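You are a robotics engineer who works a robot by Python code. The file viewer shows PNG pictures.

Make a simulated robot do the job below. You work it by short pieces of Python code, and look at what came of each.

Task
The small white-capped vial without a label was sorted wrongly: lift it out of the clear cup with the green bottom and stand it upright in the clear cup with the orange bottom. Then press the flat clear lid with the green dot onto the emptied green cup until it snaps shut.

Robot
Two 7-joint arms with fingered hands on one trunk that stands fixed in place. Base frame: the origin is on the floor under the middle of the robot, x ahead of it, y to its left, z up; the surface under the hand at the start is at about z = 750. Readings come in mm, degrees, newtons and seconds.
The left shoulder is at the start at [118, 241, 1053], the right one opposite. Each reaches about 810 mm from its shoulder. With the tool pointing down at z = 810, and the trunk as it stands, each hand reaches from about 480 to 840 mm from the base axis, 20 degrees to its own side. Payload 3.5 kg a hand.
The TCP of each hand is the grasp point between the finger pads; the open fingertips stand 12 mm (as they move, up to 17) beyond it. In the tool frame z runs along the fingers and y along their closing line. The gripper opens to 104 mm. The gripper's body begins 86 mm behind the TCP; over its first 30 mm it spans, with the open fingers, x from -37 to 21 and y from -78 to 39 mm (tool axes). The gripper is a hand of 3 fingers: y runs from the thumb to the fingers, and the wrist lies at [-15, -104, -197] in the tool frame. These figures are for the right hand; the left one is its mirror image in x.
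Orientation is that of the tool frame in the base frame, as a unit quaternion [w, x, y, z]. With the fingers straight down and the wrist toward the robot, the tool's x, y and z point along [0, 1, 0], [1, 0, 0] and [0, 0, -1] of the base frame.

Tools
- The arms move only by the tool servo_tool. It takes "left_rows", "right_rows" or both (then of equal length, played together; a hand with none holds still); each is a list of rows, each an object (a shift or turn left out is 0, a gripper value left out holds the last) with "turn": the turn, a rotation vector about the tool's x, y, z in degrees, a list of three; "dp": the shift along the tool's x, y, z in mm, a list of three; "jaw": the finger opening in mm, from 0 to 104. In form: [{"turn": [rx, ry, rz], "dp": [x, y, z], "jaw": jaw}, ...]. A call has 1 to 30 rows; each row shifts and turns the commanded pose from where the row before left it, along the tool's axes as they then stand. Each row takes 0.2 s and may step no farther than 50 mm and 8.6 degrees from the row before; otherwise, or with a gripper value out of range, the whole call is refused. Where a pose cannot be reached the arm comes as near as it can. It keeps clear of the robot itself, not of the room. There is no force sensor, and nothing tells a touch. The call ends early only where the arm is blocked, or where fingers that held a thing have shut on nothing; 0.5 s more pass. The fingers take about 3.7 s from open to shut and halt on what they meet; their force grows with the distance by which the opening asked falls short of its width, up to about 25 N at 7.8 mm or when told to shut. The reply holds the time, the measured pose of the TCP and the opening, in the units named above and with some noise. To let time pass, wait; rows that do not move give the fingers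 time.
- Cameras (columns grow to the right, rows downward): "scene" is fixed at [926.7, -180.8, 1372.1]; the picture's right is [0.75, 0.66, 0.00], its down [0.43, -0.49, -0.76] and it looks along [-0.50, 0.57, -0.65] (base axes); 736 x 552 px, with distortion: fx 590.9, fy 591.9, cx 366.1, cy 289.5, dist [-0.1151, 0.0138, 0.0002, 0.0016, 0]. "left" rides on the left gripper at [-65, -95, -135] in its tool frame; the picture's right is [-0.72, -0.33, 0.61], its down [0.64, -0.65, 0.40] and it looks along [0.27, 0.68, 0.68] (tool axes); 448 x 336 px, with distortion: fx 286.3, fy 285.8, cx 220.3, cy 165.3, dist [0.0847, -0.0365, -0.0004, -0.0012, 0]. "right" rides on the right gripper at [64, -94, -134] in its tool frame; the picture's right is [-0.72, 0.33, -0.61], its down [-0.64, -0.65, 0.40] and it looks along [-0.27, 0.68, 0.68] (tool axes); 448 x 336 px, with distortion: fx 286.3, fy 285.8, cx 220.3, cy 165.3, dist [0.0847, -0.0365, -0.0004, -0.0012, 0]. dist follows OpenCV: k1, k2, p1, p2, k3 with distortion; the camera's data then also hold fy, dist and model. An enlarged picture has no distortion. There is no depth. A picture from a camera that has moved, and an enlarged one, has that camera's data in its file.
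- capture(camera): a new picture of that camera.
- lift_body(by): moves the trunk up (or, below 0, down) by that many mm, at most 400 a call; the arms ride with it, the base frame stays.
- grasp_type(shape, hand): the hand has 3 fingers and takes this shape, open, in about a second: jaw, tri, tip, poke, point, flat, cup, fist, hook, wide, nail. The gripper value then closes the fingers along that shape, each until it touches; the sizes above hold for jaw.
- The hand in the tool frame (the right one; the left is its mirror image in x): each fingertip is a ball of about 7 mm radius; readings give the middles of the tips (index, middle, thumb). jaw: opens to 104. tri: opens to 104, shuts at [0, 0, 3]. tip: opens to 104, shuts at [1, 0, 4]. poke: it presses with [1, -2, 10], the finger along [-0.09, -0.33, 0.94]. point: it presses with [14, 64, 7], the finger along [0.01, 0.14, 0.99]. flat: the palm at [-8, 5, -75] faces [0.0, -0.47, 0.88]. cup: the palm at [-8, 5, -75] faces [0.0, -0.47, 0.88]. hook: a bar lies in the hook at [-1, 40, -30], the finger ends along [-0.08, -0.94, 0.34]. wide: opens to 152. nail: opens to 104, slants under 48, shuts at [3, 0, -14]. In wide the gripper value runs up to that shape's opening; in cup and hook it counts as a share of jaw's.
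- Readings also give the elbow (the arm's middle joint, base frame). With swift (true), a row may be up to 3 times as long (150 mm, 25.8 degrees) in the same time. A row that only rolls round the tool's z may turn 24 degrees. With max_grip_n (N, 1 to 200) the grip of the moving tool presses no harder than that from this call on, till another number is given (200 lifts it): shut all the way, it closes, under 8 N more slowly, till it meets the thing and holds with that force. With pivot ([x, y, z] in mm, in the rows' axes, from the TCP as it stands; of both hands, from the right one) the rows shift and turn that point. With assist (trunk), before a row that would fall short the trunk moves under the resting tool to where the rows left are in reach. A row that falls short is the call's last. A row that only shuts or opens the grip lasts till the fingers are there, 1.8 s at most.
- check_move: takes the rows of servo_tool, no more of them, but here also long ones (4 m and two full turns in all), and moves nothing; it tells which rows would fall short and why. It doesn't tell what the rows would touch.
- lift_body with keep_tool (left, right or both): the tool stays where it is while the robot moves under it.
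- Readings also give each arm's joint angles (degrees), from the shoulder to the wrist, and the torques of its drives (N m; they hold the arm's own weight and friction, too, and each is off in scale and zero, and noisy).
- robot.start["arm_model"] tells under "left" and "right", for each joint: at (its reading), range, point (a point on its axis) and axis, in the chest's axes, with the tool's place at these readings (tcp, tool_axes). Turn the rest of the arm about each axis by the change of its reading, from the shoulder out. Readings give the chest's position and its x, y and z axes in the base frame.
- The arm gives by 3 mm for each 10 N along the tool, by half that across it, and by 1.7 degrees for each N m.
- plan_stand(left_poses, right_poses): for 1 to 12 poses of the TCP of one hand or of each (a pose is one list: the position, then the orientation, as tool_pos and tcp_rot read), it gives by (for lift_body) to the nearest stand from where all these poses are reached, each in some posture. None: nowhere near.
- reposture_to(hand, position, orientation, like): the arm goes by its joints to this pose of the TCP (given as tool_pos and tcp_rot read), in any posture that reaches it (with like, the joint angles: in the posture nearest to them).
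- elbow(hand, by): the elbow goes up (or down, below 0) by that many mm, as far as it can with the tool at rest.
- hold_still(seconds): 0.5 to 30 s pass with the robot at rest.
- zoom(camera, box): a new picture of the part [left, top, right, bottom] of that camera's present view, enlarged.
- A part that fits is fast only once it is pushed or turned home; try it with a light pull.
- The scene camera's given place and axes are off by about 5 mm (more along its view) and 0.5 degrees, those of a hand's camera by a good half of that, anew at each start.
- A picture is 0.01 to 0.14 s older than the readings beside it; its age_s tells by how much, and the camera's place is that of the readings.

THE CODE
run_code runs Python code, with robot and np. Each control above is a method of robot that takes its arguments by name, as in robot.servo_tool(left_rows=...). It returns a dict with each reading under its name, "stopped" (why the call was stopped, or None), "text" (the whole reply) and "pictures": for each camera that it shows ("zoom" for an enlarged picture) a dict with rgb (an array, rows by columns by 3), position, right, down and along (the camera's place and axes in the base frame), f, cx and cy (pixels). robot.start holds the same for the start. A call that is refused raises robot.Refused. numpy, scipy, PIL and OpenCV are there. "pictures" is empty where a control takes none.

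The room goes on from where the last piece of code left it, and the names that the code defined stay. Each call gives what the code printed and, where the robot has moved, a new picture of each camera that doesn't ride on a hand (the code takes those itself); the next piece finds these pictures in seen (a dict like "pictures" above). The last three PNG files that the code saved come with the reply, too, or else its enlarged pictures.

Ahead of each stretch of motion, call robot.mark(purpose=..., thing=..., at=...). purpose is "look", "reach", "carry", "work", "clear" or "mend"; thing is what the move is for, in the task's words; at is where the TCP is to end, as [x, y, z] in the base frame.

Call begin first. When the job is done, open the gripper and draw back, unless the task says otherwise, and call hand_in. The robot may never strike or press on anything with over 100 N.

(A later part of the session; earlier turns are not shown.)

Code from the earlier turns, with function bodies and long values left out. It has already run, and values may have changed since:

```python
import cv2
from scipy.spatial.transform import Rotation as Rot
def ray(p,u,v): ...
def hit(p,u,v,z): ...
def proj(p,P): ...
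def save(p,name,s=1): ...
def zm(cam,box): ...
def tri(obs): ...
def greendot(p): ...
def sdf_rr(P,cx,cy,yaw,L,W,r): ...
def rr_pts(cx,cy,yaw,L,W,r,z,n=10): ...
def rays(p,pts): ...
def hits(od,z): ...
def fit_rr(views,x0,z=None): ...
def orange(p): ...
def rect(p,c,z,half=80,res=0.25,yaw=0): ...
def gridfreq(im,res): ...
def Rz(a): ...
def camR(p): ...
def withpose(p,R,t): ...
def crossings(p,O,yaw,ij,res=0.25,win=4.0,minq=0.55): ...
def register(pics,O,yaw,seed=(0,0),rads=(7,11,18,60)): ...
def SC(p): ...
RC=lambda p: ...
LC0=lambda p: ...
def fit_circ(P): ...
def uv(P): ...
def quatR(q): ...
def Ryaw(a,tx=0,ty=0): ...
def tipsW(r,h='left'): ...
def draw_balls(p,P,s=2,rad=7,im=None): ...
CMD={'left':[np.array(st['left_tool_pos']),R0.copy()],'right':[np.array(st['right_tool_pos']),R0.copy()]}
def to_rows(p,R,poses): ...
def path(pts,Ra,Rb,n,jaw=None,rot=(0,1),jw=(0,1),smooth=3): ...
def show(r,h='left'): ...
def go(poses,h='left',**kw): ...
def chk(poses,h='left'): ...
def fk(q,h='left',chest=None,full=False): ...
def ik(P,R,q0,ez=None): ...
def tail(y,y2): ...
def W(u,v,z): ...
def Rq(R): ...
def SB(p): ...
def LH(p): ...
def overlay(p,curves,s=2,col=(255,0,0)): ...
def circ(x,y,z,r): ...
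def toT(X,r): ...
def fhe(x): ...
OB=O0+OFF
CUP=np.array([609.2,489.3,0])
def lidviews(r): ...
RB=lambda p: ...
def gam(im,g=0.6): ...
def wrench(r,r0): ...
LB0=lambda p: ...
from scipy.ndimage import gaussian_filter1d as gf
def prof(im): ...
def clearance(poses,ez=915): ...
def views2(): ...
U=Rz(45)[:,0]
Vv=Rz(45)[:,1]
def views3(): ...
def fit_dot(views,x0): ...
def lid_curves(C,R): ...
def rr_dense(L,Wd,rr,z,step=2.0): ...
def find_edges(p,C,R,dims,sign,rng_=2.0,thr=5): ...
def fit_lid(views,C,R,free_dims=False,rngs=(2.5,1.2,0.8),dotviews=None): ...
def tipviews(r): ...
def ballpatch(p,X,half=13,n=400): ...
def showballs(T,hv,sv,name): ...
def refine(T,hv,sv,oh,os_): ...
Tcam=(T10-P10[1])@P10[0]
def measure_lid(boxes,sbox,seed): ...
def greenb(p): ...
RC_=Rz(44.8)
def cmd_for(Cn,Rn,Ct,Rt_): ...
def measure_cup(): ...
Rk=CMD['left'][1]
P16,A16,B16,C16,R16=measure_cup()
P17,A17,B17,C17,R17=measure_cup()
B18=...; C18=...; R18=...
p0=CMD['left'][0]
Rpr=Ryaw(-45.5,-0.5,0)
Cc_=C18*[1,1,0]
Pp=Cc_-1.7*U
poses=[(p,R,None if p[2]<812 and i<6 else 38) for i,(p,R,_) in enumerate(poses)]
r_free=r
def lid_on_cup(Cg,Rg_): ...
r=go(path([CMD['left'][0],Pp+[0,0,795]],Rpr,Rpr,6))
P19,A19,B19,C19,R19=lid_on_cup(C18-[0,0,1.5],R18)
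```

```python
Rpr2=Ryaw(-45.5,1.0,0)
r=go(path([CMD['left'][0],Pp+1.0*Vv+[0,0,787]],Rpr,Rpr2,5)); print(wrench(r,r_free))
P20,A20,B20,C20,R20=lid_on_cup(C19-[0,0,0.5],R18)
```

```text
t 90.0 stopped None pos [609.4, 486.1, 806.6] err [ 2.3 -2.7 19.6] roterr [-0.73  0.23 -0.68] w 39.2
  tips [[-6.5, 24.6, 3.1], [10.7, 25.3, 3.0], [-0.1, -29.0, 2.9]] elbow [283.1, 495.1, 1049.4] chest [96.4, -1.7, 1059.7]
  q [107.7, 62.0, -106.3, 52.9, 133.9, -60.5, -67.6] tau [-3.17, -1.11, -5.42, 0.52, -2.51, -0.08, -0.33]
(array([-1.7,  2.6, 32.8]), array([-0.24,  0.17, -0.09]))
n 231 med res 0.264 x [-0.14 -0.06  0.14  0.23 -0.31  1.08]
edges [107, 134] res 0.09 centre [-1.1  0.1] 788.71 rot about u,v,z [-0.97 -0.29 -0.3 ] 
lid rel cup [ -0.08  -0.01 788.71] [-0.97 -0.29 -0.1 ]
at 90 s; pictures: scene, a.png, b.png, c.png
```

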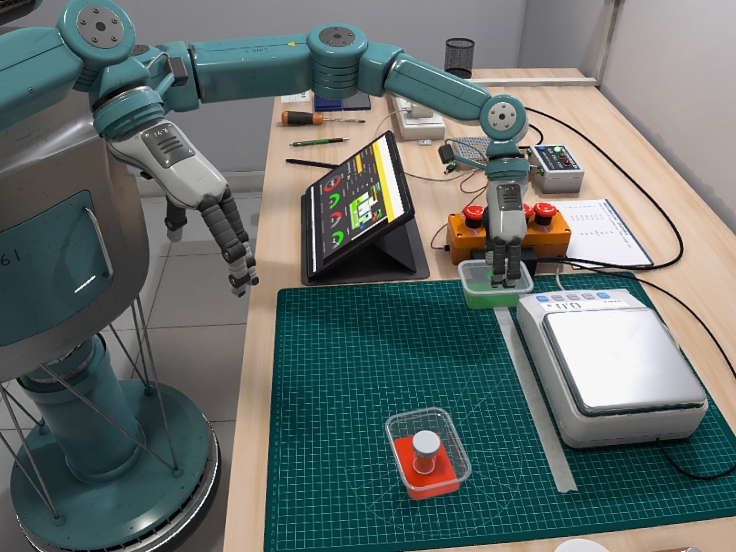

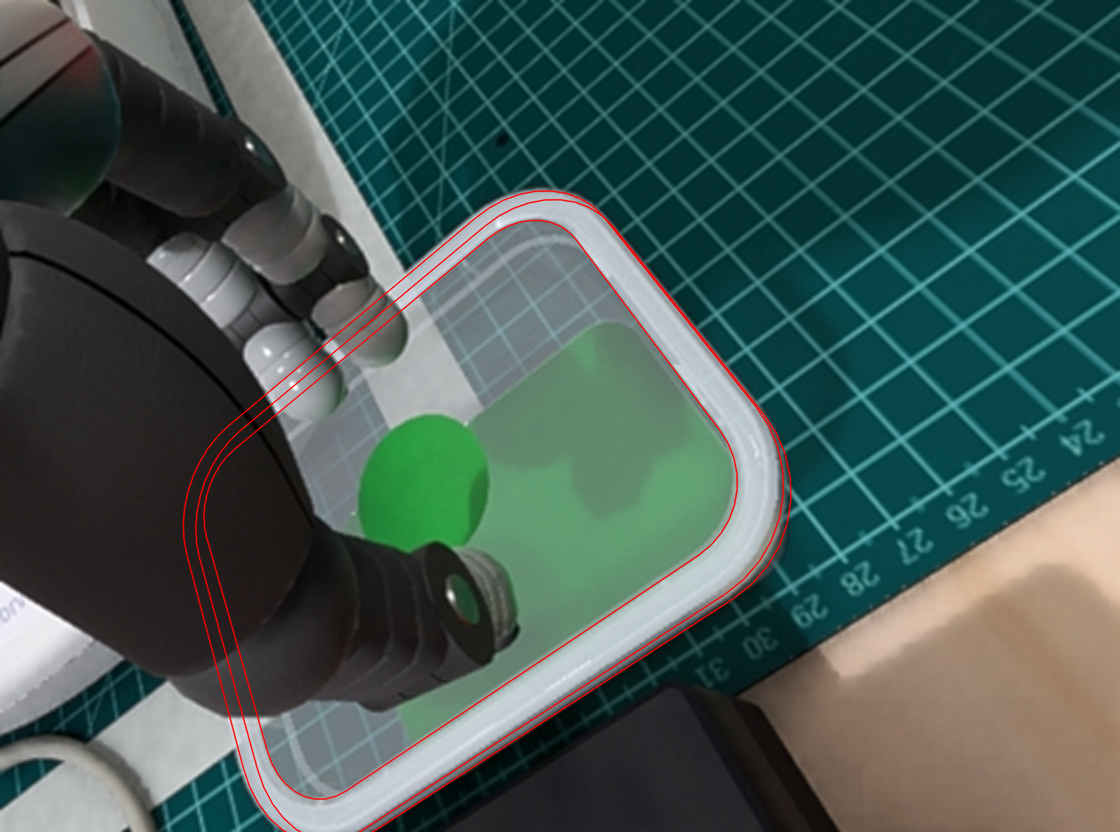

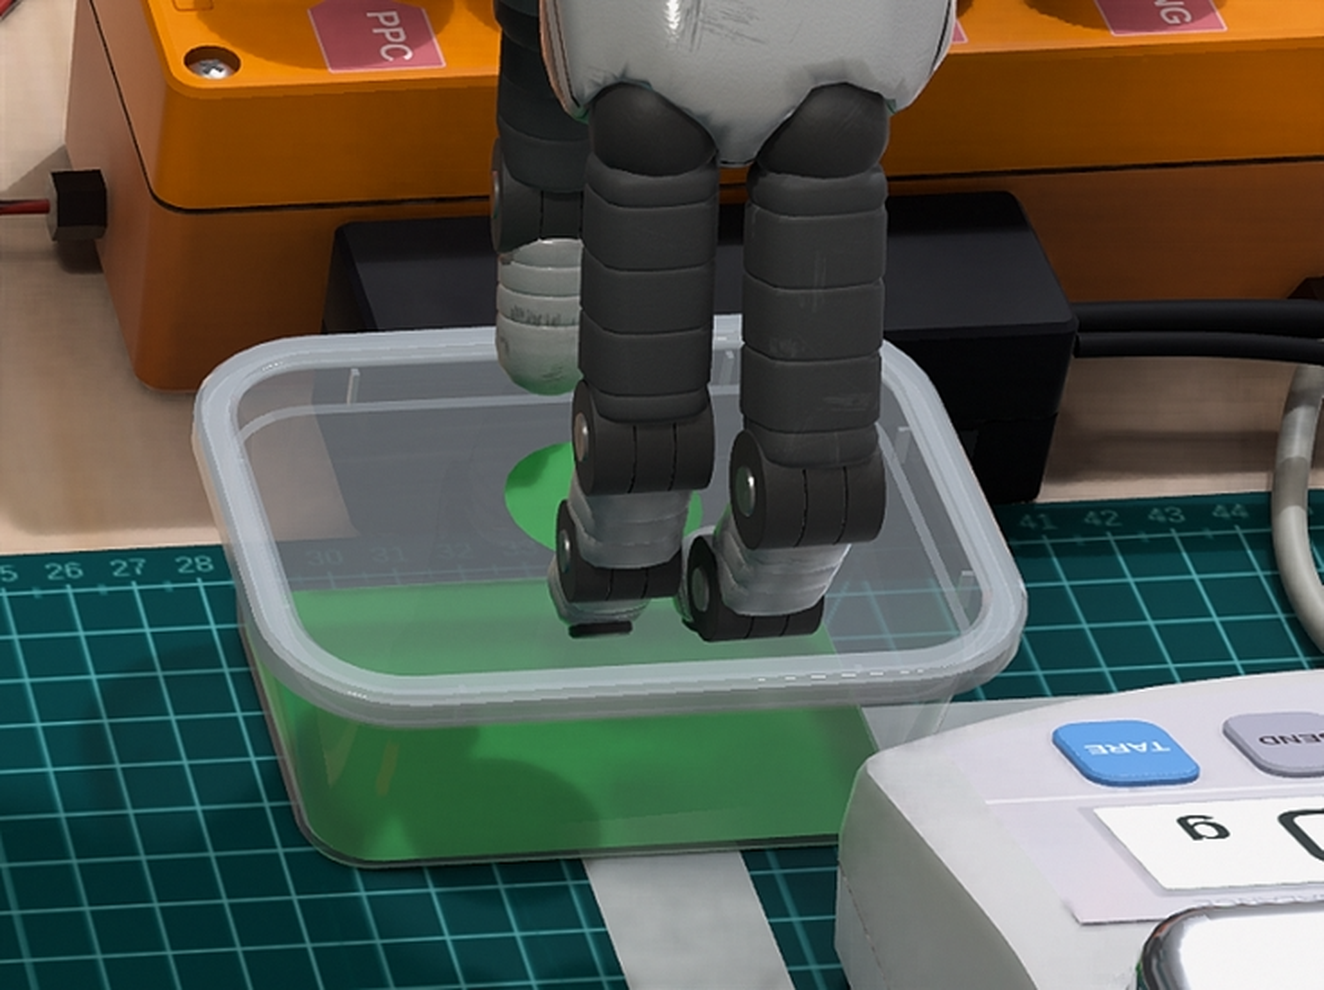

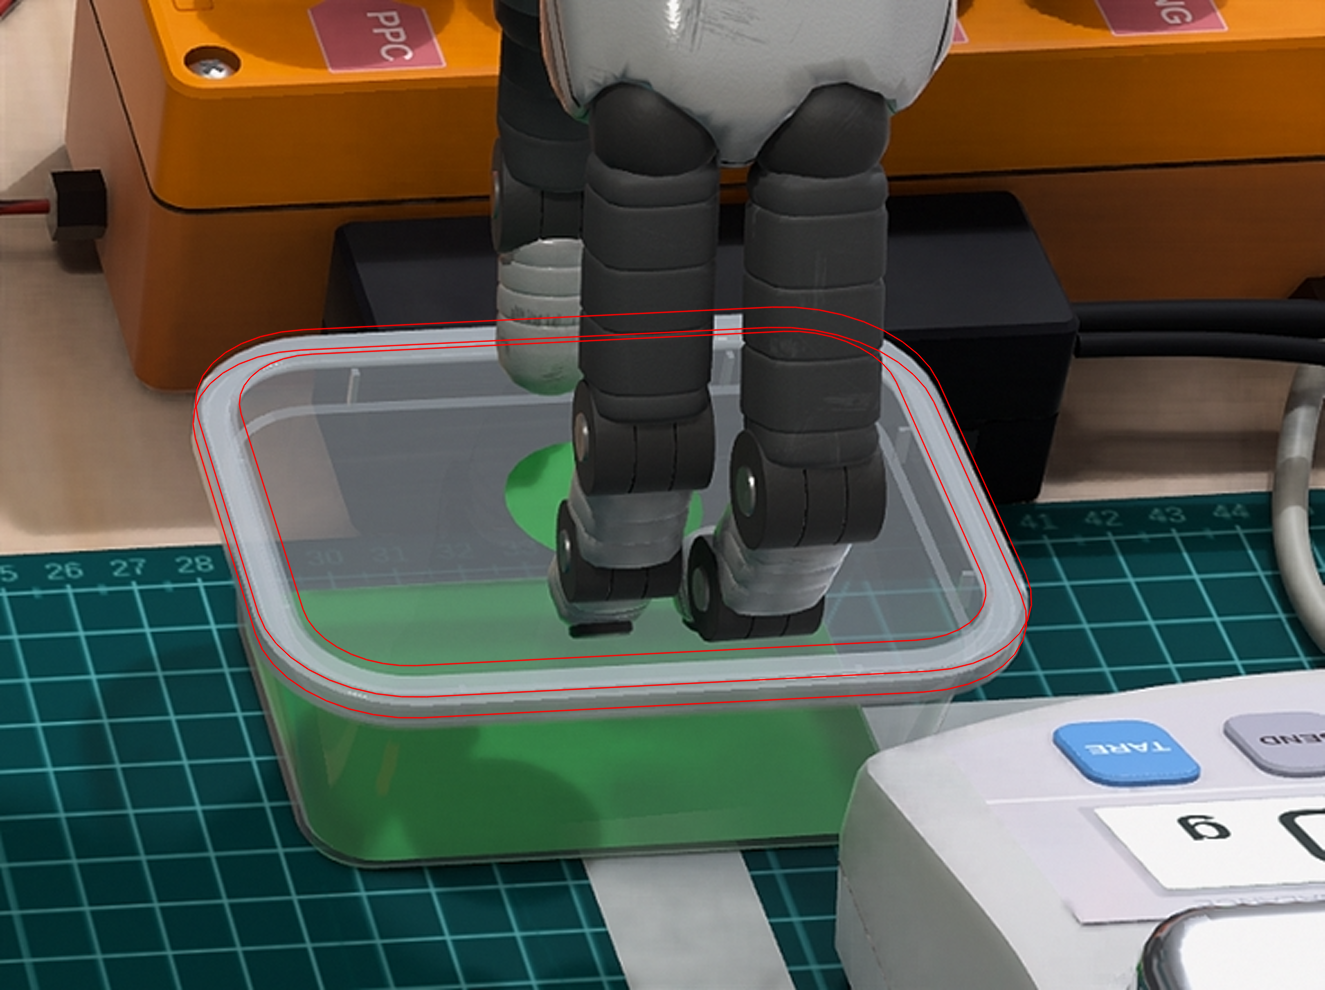

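```python
def crop(B,x0,y0,w=70,h=60,s=6): return cv2.resize(gam(B['rgb'][y0:y0+h,x0:x0+w],0.9),None,fx=s,fy=s,interpolation=cv2.INTER_CUBIC)
rows=[np.hstack([crop(B,115,170),crop(B,140,355),crop(B,400,345),crop(B,510,325)]) for B in (B18,B20)]
save(np.vstack(rows),'a.png')
for name,x0,x1,y0,y1 in (('far left',140,148,170,215),('near left',185,195,355,410),('near right',440,470,345,400),('right far',505,510,180,235)):
    for B in (B18,B19,B20):
        pr_=B['rgb'][y0:y1,x0:x1,2].astype(float).mean(1); g=np.gradient(gf(pr_,0.6)); ag=np.abs(g)
        pk=[i for i in range(1,len(g)-1) if ag[i]>=ag[i-1] and ag[i]>ag[i+1] and ag[i]>4]
        print(name,[(round(y0+i+0.5*(ag[i-1]-ag[i+1])/(ag[i-1]-2*ag[i]+ag[i+1]),1).item(),int(g[i])) for i in pk])
for q in ((-35,41),(-35,-41),(35,-41)):
    X=CUP+RC_@[*q,793]; print(q,proj(B20,X-[0,0,1])-proj(B20,X))
save(zm('left',[280,130,370,290]),'b.png',3)
```

```text
far left [(185.9, 48), (209.4, -13)]
far left [(190.9, 53), (210.6, -14)]
far left [(190.9, 52), (210.9, -14)]
near left [(361.1, 14), (372.0, -4), (378.6, -7), (384.3, -5), (394.9, -9)]
near left [(366.0, 14), (377.8, -7), (384.3, -12), (396.5, -12)]
near left [(367.0, 15), (378.5, -7), (385.1, -14), (397.5, -12)]
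near right [(358.5, 22), (368.9, -10), (375.0, -24), (379.5, -5), (381.7, -5), (386.9, 7), (389.5, -13)]
near right [(349.5, 9), (362.6, 26), (370.9, 4), (372.9, -6), (375.9, -7), (379.4, -17), (382.6, -4), (390.9, -10)]
near right [(352.2, 11), (363.4, 24), (371.2, 4), (374.2, -5), (375.8, -7), (380.1, -21), (391.7, -9)]
right far [(182.3, -12), (188.7, -6), (193.3, 40)]
right far [(182.4, -13), (188.9, -4), (199.8, 34)]
right far [(182.3, -12), (188.9, -4), (199.2, 36)]
(-35, 41) [[-0.40447004  2.98153053]]
(-35, -41) [[-0.48166295  3.04360578]]
(35, -41) [[-0.68294986  3.04169279]]
at 90 s; pictures: a.png, b.png
```

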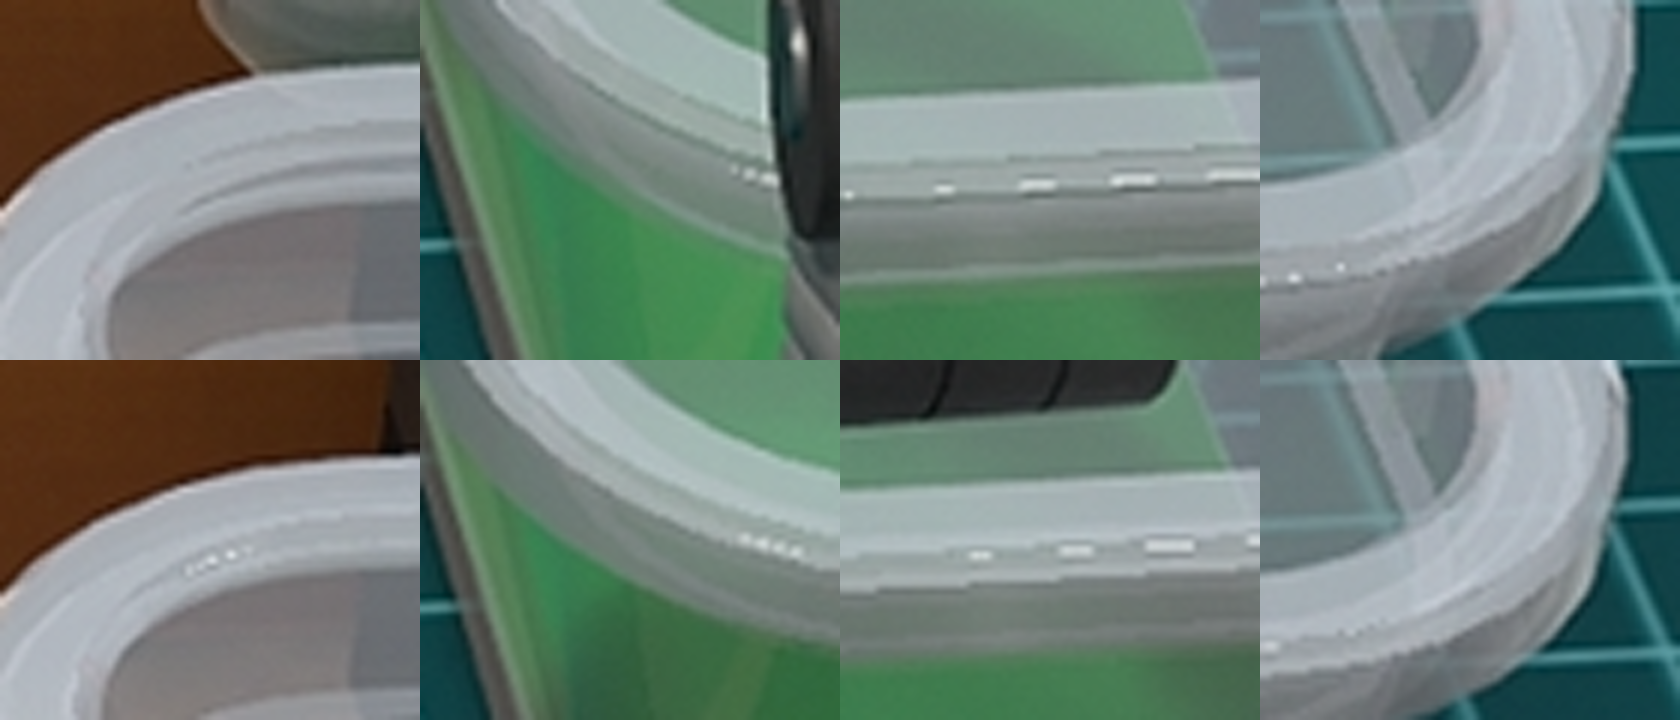

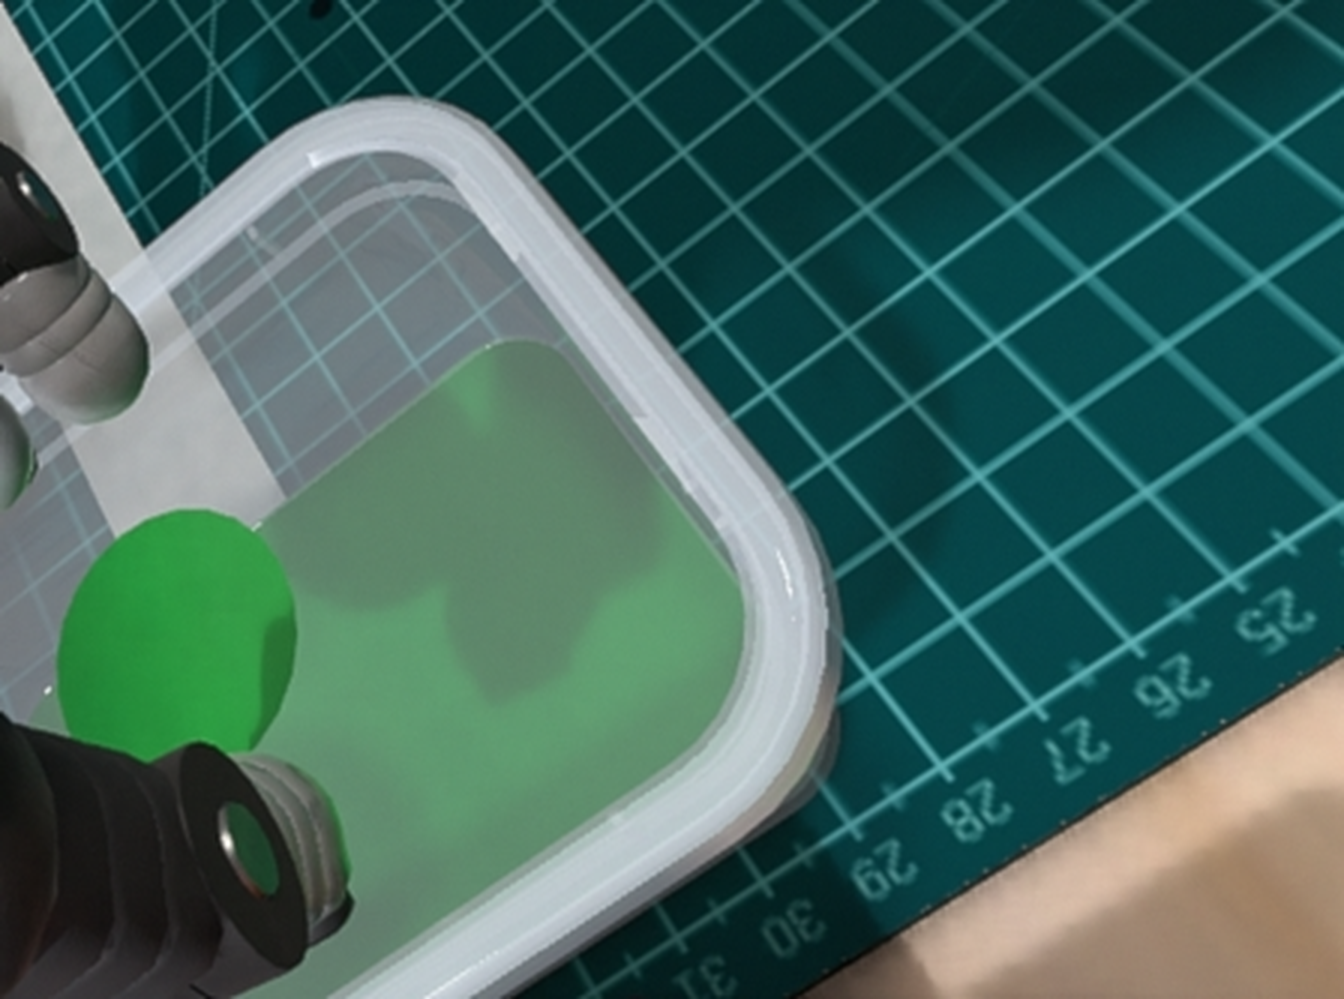

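```python
robot.mark(purpose='clear',thing='flat clear lid with the green dot',at=[float(Pp[0]),float(Pp[1]),818])
r=go(path([CMD['left'][0],Pp+[0,0,818]],Rpr2,Rpr,6))
P21,A21,B21,C21,R21=lid_on_cup(C20,R18)
def edges_report(Bs):
    for name,x0,x1,y0,y1 in (('far left',140,148,170,215),('near left',185,195,355,410),('near right',440,470,345,400),('right far',505,510,180,235),('cup foot',250,300,460,490)):
        for B in Bs:
            pr_=B['rgb'][y0:y1,x0:x1,2 if name!='cup foot' else 1].astype(float).mean(1); g=np.gradient(gf(pr_,0.6)); ag=np.abs(g)
            pk=[i for i in range(1,len(g)-1) if ag[i]>=ag[i-1] and ag[i]>ag[i+1] and ag[i]>6]
            print(name,[(round(y0+i+0.5*(ag[i-1]-ag[i+1])/(ag[i-1]-2*ag[i]+ag[i+1]),1).item(),int(g[i])) for i in pk])
edges_report((B18,B20,B21))
save(np.vstack([np.hstack([crop(B,115,170),crop(B,140,355),crop(B,400,345),crop(B,510,325)]) for B in (B18,B21)]),'c.png')
```

```text
t 91.6 stopped None pos [608.3, 486.0, 817.1] err [ 0.5 -2.1 -0.9] roterr [-0.03 -0.22 -0.27] w 36.8
  tips [[-6.0, 25.6, 3.8], [10.7, 25.7, 4.2], [0.3, -26.9, 3.3]] elbow [279.4, 499.4, 1056.3] chest [100.1, -0.2, 1058.3]
  q [109.0, 63.5, -105.0, 54.5, 132.7, -62.1, -66.3] tau [11.94, -1.22, 4.58, -1.0, 0.43, 0.2, 0.1]
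n 288 med res 0.234 x [-0.03  0.06 -0.04  0.77 -0.38  0.66]
edges [126, 131] res 0.09 centre [-1.2  0.5] 788.86 rot about u,v,z [-0.98 -0.13 -0.24] 
lid rel cup [ -0.17   0.4  788.86] [-0.98 -0.13 -0.04]
far left [(185.9, 48), (209.4, -13)]
far left [(190.9, 52), (210.9, -14)]
far left [(188.9, 53), (209.2, -15)]
near left [(361.1, 14), (378.6, -7), (394.9, -9)]
near left [(367.0, 15), (378.5, -7), (385.1, -14), (397.5, -12)]
near left [(365.5, 14), (377.0, -7), (383.5, -13), (395.7, -8)]
near right [(358.5, 22), (368.9, -10), (375.0, -24), (386.9, 7), (389.5, -13)]
near right [(352.2, 11), (363.4, 24), (375.8, -7), (380.1, -21), (391.7, -9)]
near right [(362.0, 28), (374.8, -6), (378.8, -20), (390.2, -9)]
right far [(182.3, -12), (188.7, -6), (193.3, 40)]
right far [(182.3, -12), (199.2, 36)]
right far [(182.4, -12), (198.4, 35)]
cup foot [(472.6, -6), (475.0, 6), (477.7, -19)]
cup foot [(473.8, -13), (478.8, -14)]
cup foot [(472.1, -13), (477.3, -16)]
at 92 s; pictures: scene, a.png, b.png, c.png
```

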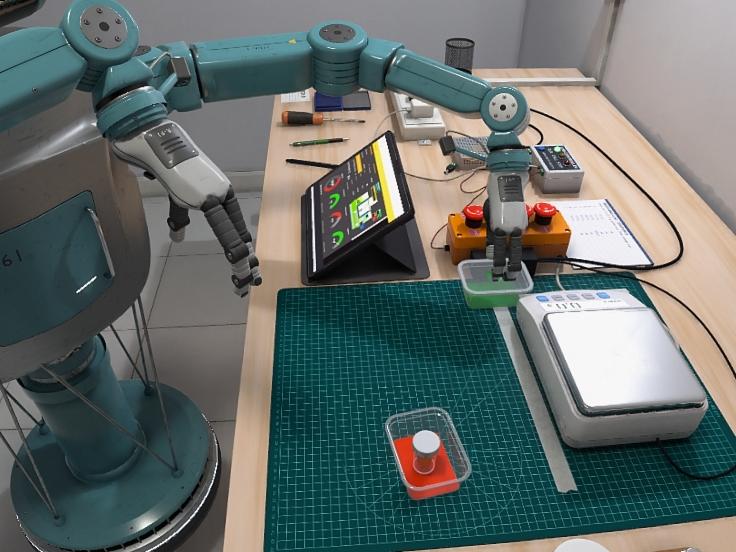

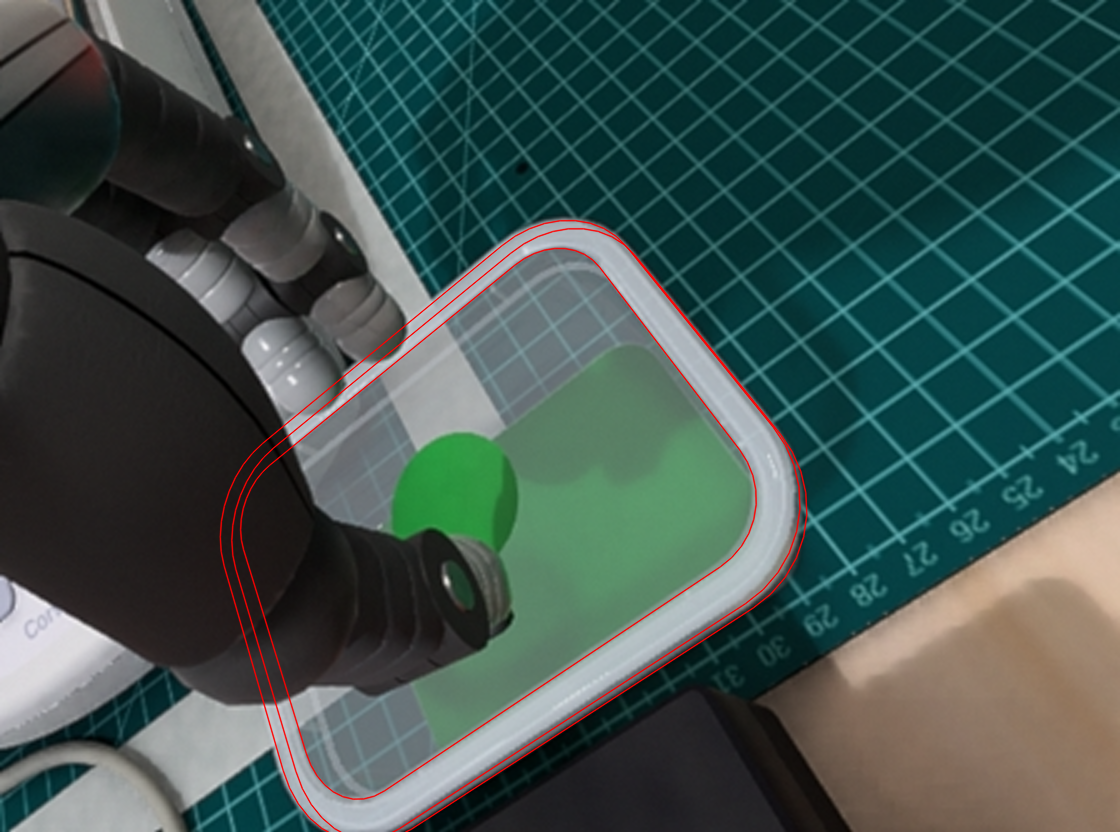

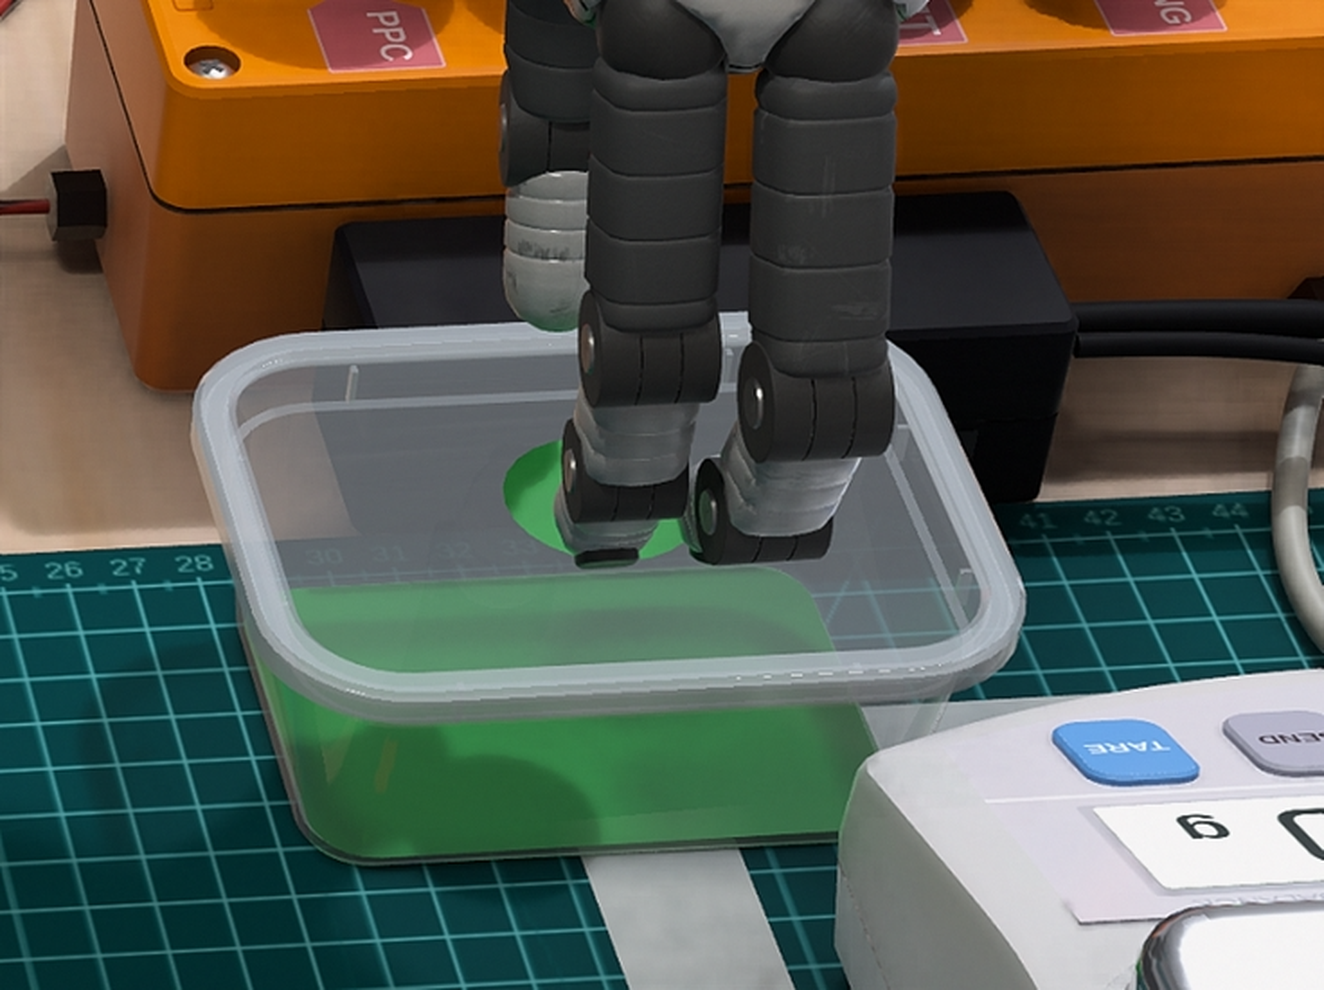

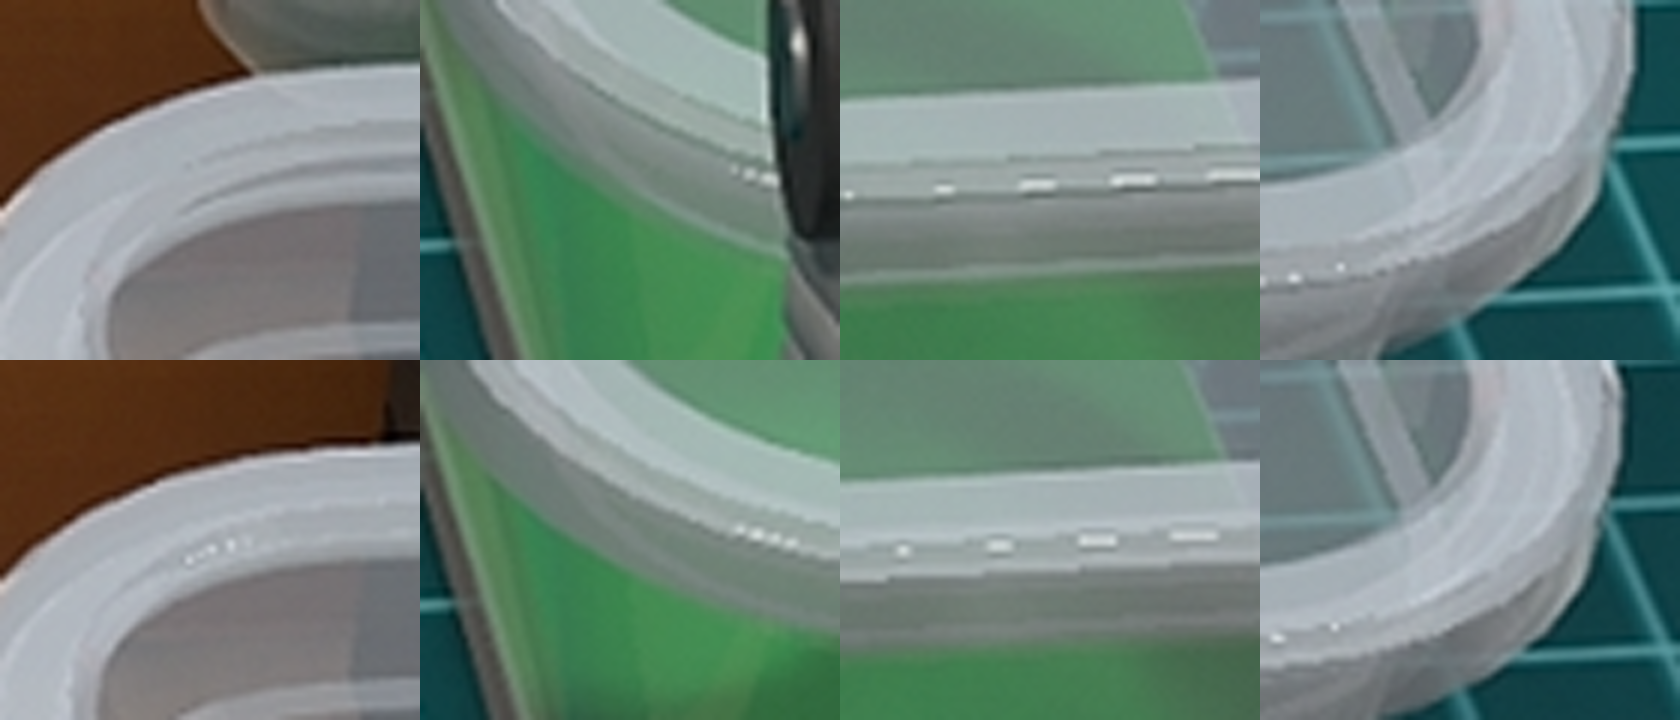

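```python
Pk=np.array([587.7,468.5,796.2]); p0=CMD['left'][0]
poses=path([p0,Pk+[0,0,21],Pk+[0,0,16]],Rpr,Rk,9)+path([Pk+[0,0,16],Pk],Rk,Rk,4)
poses=[(p,R,93) for p,R,_ in poses]
robot.mark(purpose='reach',thing='flat clear lid with the green dot',at=[float(x) for x in Pk])
r=go(poses); r_free=r
lp_=[zm('left',bb) for bb in ([240,60,400,180],[288,0,448,120],[300,110,448,222],[320,200,448,296])]
P22,_=register([LH(p) for p in lp_],OB,45,seed=(10,10))
T22=P22[1]+Tcam@P22[0].T; print('tips rel lid',np.round((T22-(C18-[0,0,1.3]))@RC_,1))
B22=SB(zm('scene',[440,230,560,320])); save(B22,'b.png',1.8); save(zm('left',[150,110,380,336]),'a.png',2.5)
```

```text
t 94.4 stopped None pos [588.6, 467.8, 796.1] err [ 0.9 -0.7 -0.1] roterr [-0.19 -0.04  0.13] w 94.3
  tips [[-6.0, 53.2, 4.4], [11.5, 53.1, 3.7], [0.2, -53.9, 2.5]] elbow [264.1, 509.2, 1052.3] chest [99.9, 0.2, 1058.8]
  q [109.0, 67.2, -107.9, 63.7, 132.9, -57.5, -64.4] tau [11.28, -0.59, 5.05, -0.63, 0.42, 0.34, 0.04]
n 267 med res 0.201 x [-0.03  0.1  -0.11  2.07 -0.96 -0.26]
tips rel lid [[-38.5 -53.8   1.4]
 [-21.2 -53.7   1.7]
 [-29.5  51.7   2.3]]
at 94 s; pictures: scene, b.png, a.png
```

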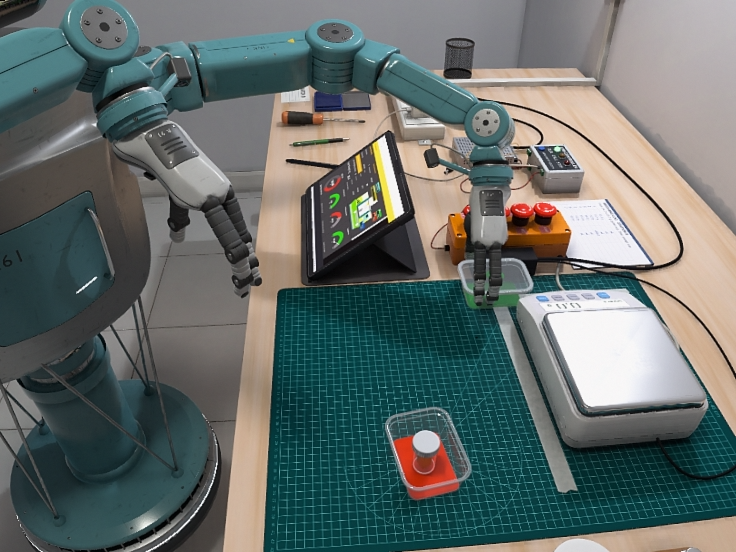

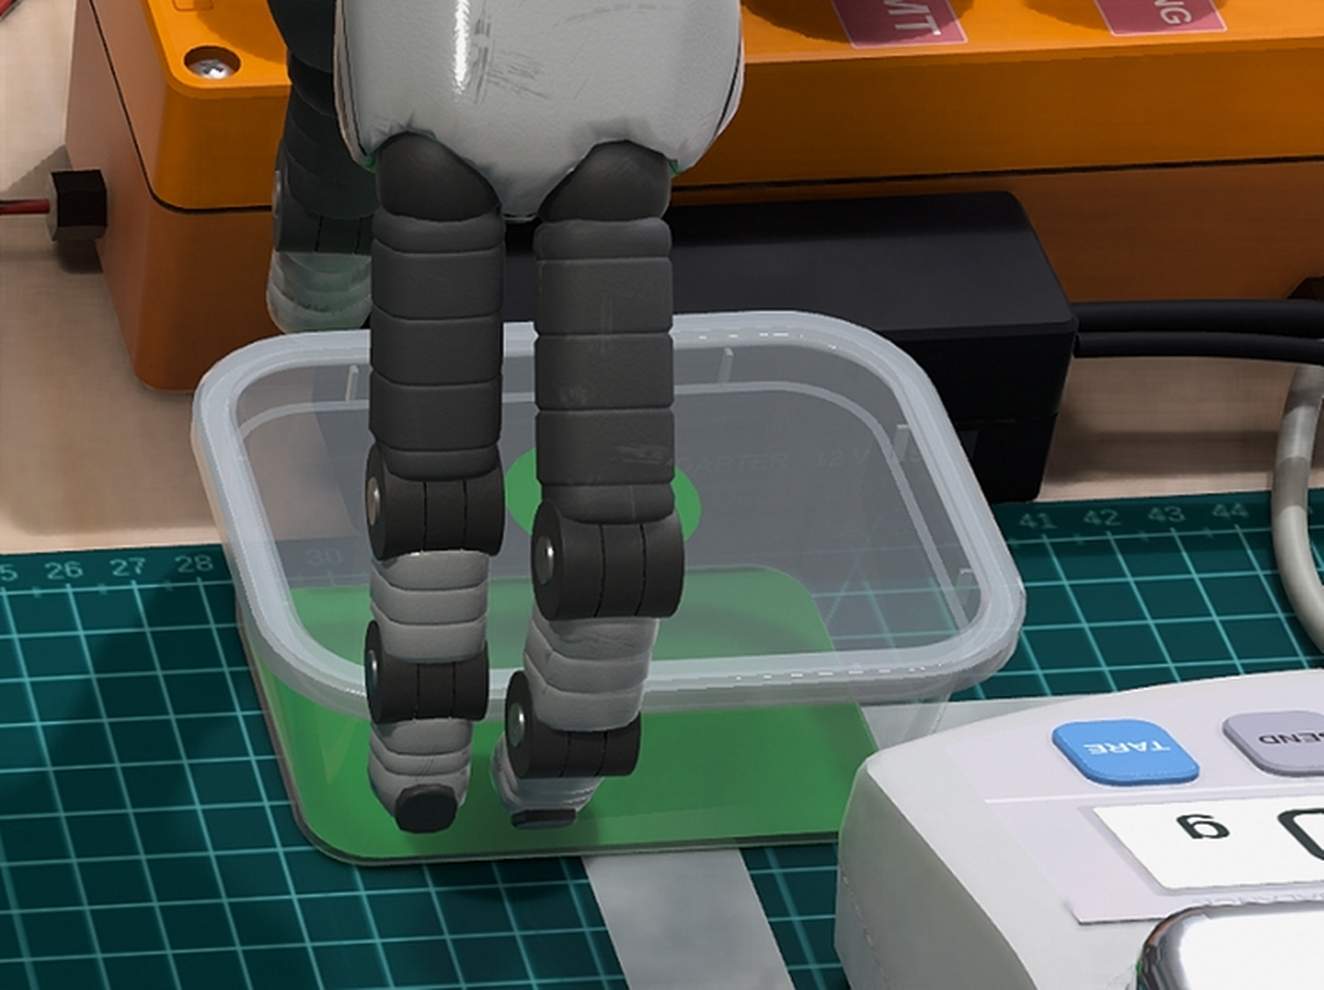

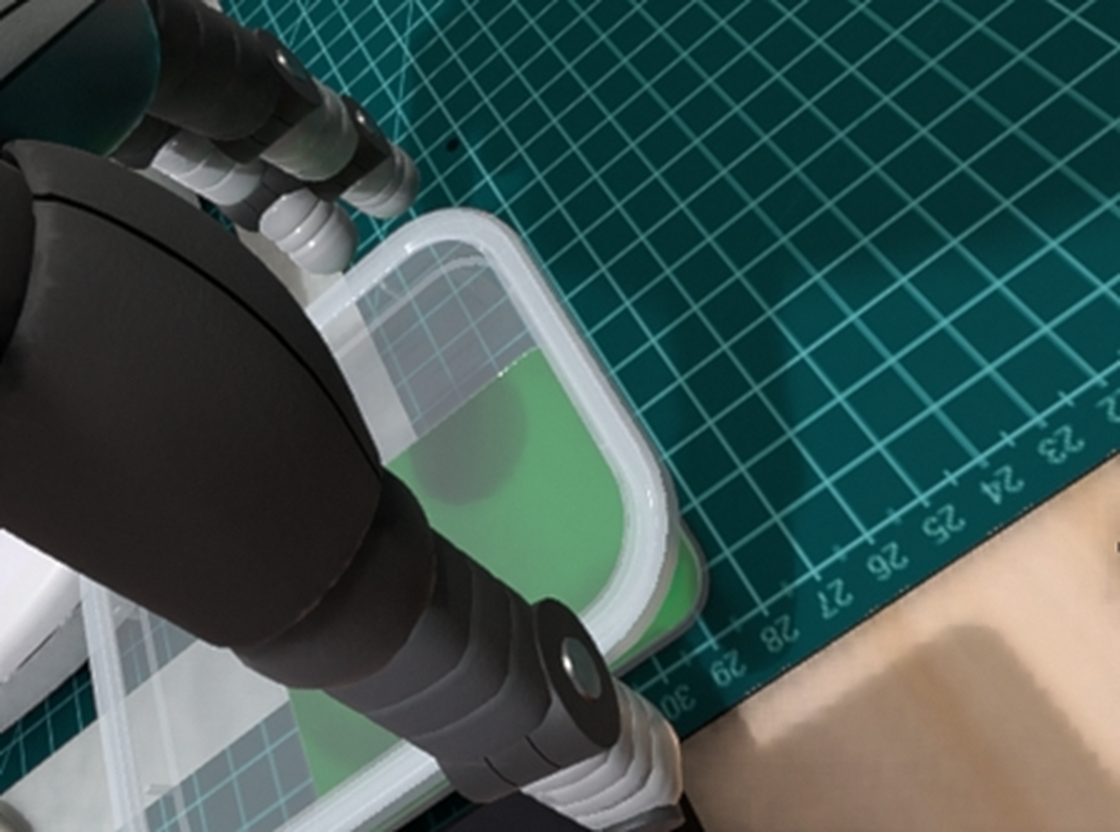

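```python
print(CMD['left'])
z=zm('scene',[440,230,560,320]); save(z['rgb'],'a.png',1)
c=robot.capture(camera='left'); save(c['pictures']['left']['rgb'],'b.png',2)
print(c['text'])
```

```text
[array([587.7, 468.5, 796.2]), array([[ 0.72136014,  0.69236975, -0.01623777],
       [ 0.69208152, -0.72153498, -0.02025935],
       [-0.02574308,  0.00337642, -0.99966289]])]
taken
at 94 s; pictures: a.png, b.png
```

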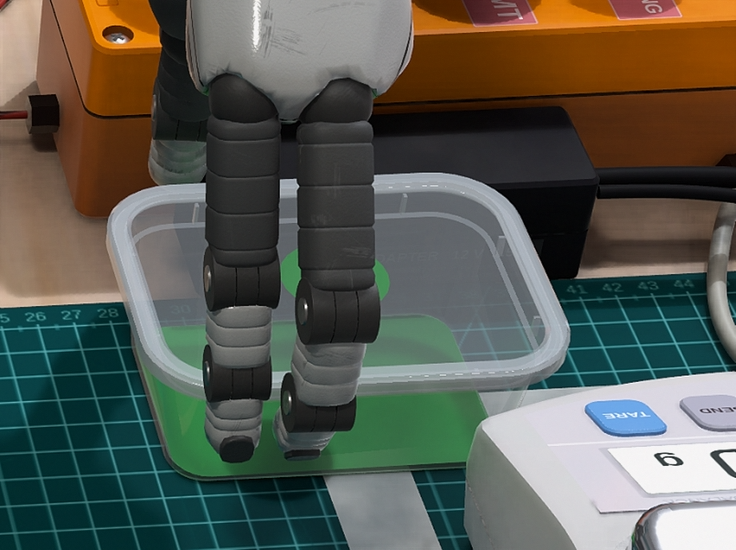

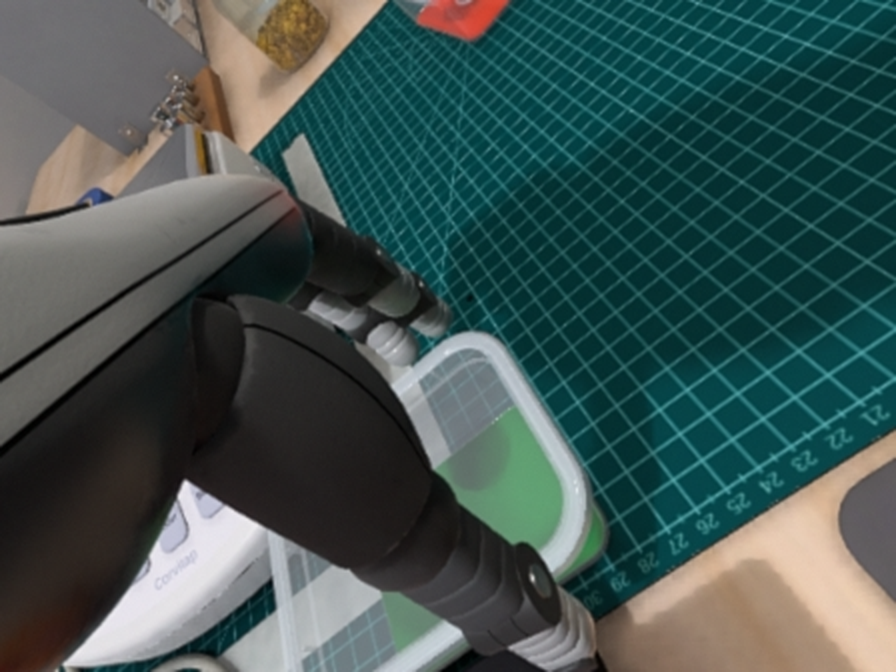

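```python
P=CMD['left'][0]+1.2*np.r_[Vv[:2],0]; Rk=CMD['left'][1]
robot.mark(purpose='work',thing='flat clear lid with the green dot',at=(P+[0,0,5]).round(1).tolist())
r=go([(P,Rk,None),(P,Rk,75)],max_grip_n=5)
print(r['text'])
B23=SB(zm('scene',[440,230,560,320])); save(B23,'a.png')
edges_report((B22,B23))
c=robot.capture(camera='left'); save(c['pictures']['left']['rgb'],'b.png',2)
print(tipsW(r))
```

```text
t 95.9 stopped None pos [586.6, 468.9, 795.0] err [-0.3 -0.4 -1.2] roterr [-0.19 -0.04  0.13] w 84.4
  tips [[-6.1, 45.8, 4.7], [11.7, 48.0, 3.6], [0.0, -46.5, 3.9]] elbow [258.8, 509.5, 1049.2] chest [99.8, 0.2, 1058.8]
  q [109.0, 67.4, -107.9, 63.8, 132.9, -57.6, -64.5] tau [11.19, -0.49, 4.77, -0.7, 0.46, 0.25, -0.04]
time: 95.9
left_tool_pos: [586.6, 468.9, 795.0]
left_tcp_rot: [0.008, 0.928, 0.372, -0.011]
left_width: 84.4
left_shape: wide
left_fingertips: [[-6.1, 45.8, 4.7], [11.7, 48.0, 3.6], [0.0, -46.5, 3.9]]
left_joint angles: [109.0, 67.4, -107.9, 63.8, 132.9, -57.6, -64.5]
left_joint torques: [11.19, -0.49, 4.77, -0.7, 0.46, 0.25, -0.04]
left_elbow: [258.8, 509.5, 1049.2]
right_tool_pos: [493.6, 77.1, 1012.8]
right_tcp_rot: [0.0, 0.707, 0.707, -0.001]
right_width: 103.8
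right_shape: jaw
right_fingertips: [[6.1, 58.7, 3.1], [-10.8, 58.1, 4.8], [0.4, -58.4, 2.2]]
right_joint angles: [130.9, 0.8, -84.7, 94.5, -101.8, 95.9, -87.5]
right_joint torques: [11.89, 3.01, 6.15, -2.32, -0.67, 0.09, 0.04]
right_elbow: [392.0, -215.4, 1182.7]
left joints allow a turn about the tool's z of: [30.0, -190.0]
trunk travel left (down, up): [-152.0, 602.0]
chest position: [99.8, 0.2, 1058.8]
chest axes: [[0.9613, 0.0, -0.2756], [0.0, 1.0, 0.0], [0.2756, 0.0, 0.9613]]
far left [(188.9, 54), (209.2, -17)]
far left [(190.3, 55), (210.5, -16)]
near left [(365.4, 14), (377.1, -7), (383.5, -13), (395.6, -8)]
near left [(364.4, 11), (366.0, 13), (377.2, -6), (383.7, -10), (396.2, -7)]
near right [(362.0, 28), (374.7, -7), (378.8, -20), (390.1, -8)]
near right [(361.3, 24), (373.7, -7), (378.1, -19), (389.4, -8)]
right far [(182.3, -11), (188.8, -6), (198.4, 34)]
right far [(182.3, -12), (188.8, -7), (198.4, 31)]
cup foot [(472.1, -7), (475.4, 6), (477.3, -19)]
cup foot [(478.2, -16)]
[[613.75984178 431.46509098 790.76791057]
 [628.16347288 442.18934647 791.41270154]
 [554.42237053 502.43130793 790.7914908 ]]
at 96 s; pictures: scene, a.png, b.png
```

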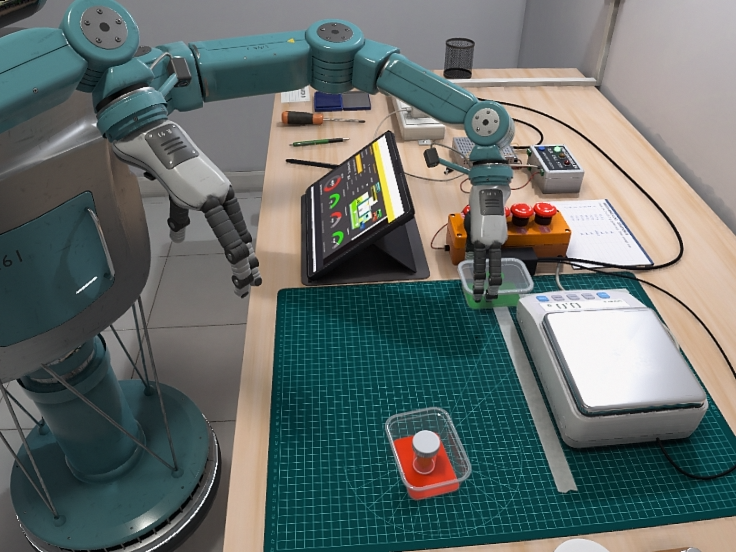

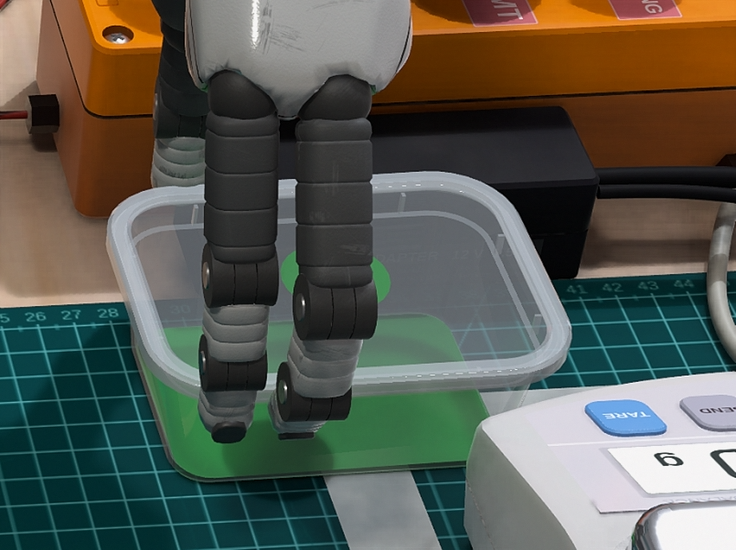

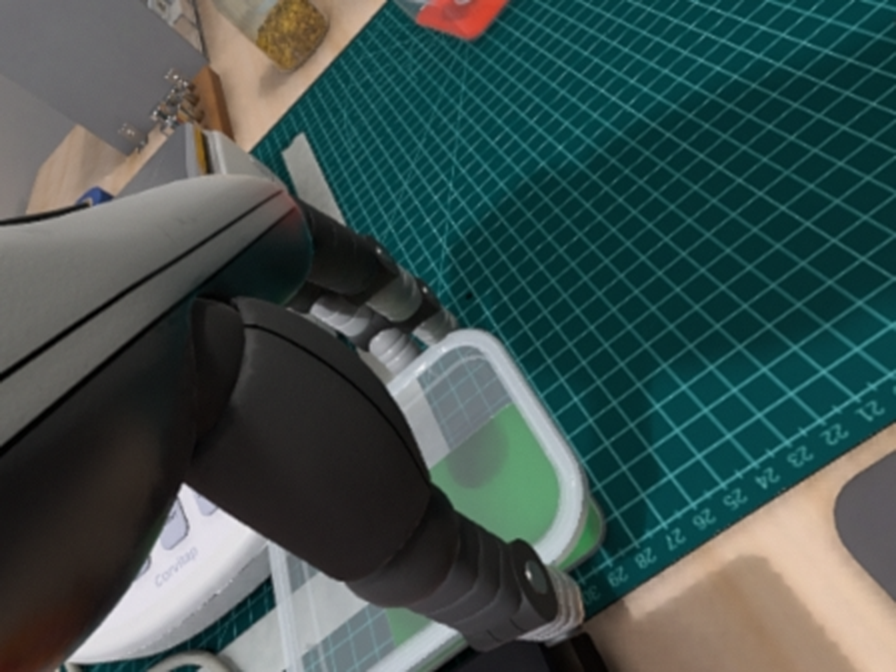

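```python
r=go([(P+[0,0,d],Rk,None) for d in (1.5,3.5,5.5,7)])
B24=SB(zm('scene',[440,230,560,320])); save(B24,'a.png')
edges_report((B23,B24))
c=robot.capture(camera='left'); save(c['pictures']['left']['rgb'],'b.png',2)
print(tipsW(r))
```

```text
t 97.1 stopped None pos [587.6, 468.7, 802.4] err [ 0.7 -0.6 -0.8] roterr [-0.19 -0.04  0.13] w 83.8
  tips [[-6.2, 46.9, 4.4], [11.7, 47.0, 4.5], [-0.2, -49.2, 4.4]] elbow [261.3, 508.2, 1051.2] chest [99.8, 0.2, 1058.8]
  q [109.8, 67.7, -107.7, 64.2, 132.2, -58.3, -63.8] tau [11.12, -0.43, 4.74, -0.84, 0.44, 0.2, 0.04]
far left [(190.3, 55), (210.5, -16)]
far left [(188.4, -15), (208.4, 10)]
near left [(364.4, 11), (366.0, 13), (377.2, -6), (383.7, -10), (396.2, -7)]
near left [(357.7, -10), (370.9, -8)]
near right [(361.3, 24), (373.7, -7), (378.1, -19), (389.4, -8)]
near right [(347.1, 27), (357.7, -11), (363.5, -19), (375.2, -11)]
right far [(182.3, -12), (188.8, -7), (198.4, 31)]
right far [(182.3, -12), (190.2, 33), (227.9, -7), (233.0, -6)]
cup foot [(478.2, -16)]
cup foot []
[[615.45174638 430.40762048 798.47776921]
 [628.45967344 442.69164814 797.90636897]
 [553.40545015 504.03389987 797.6789535 ]]
at 97 s; pictures: scene, a.png, b.png
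```

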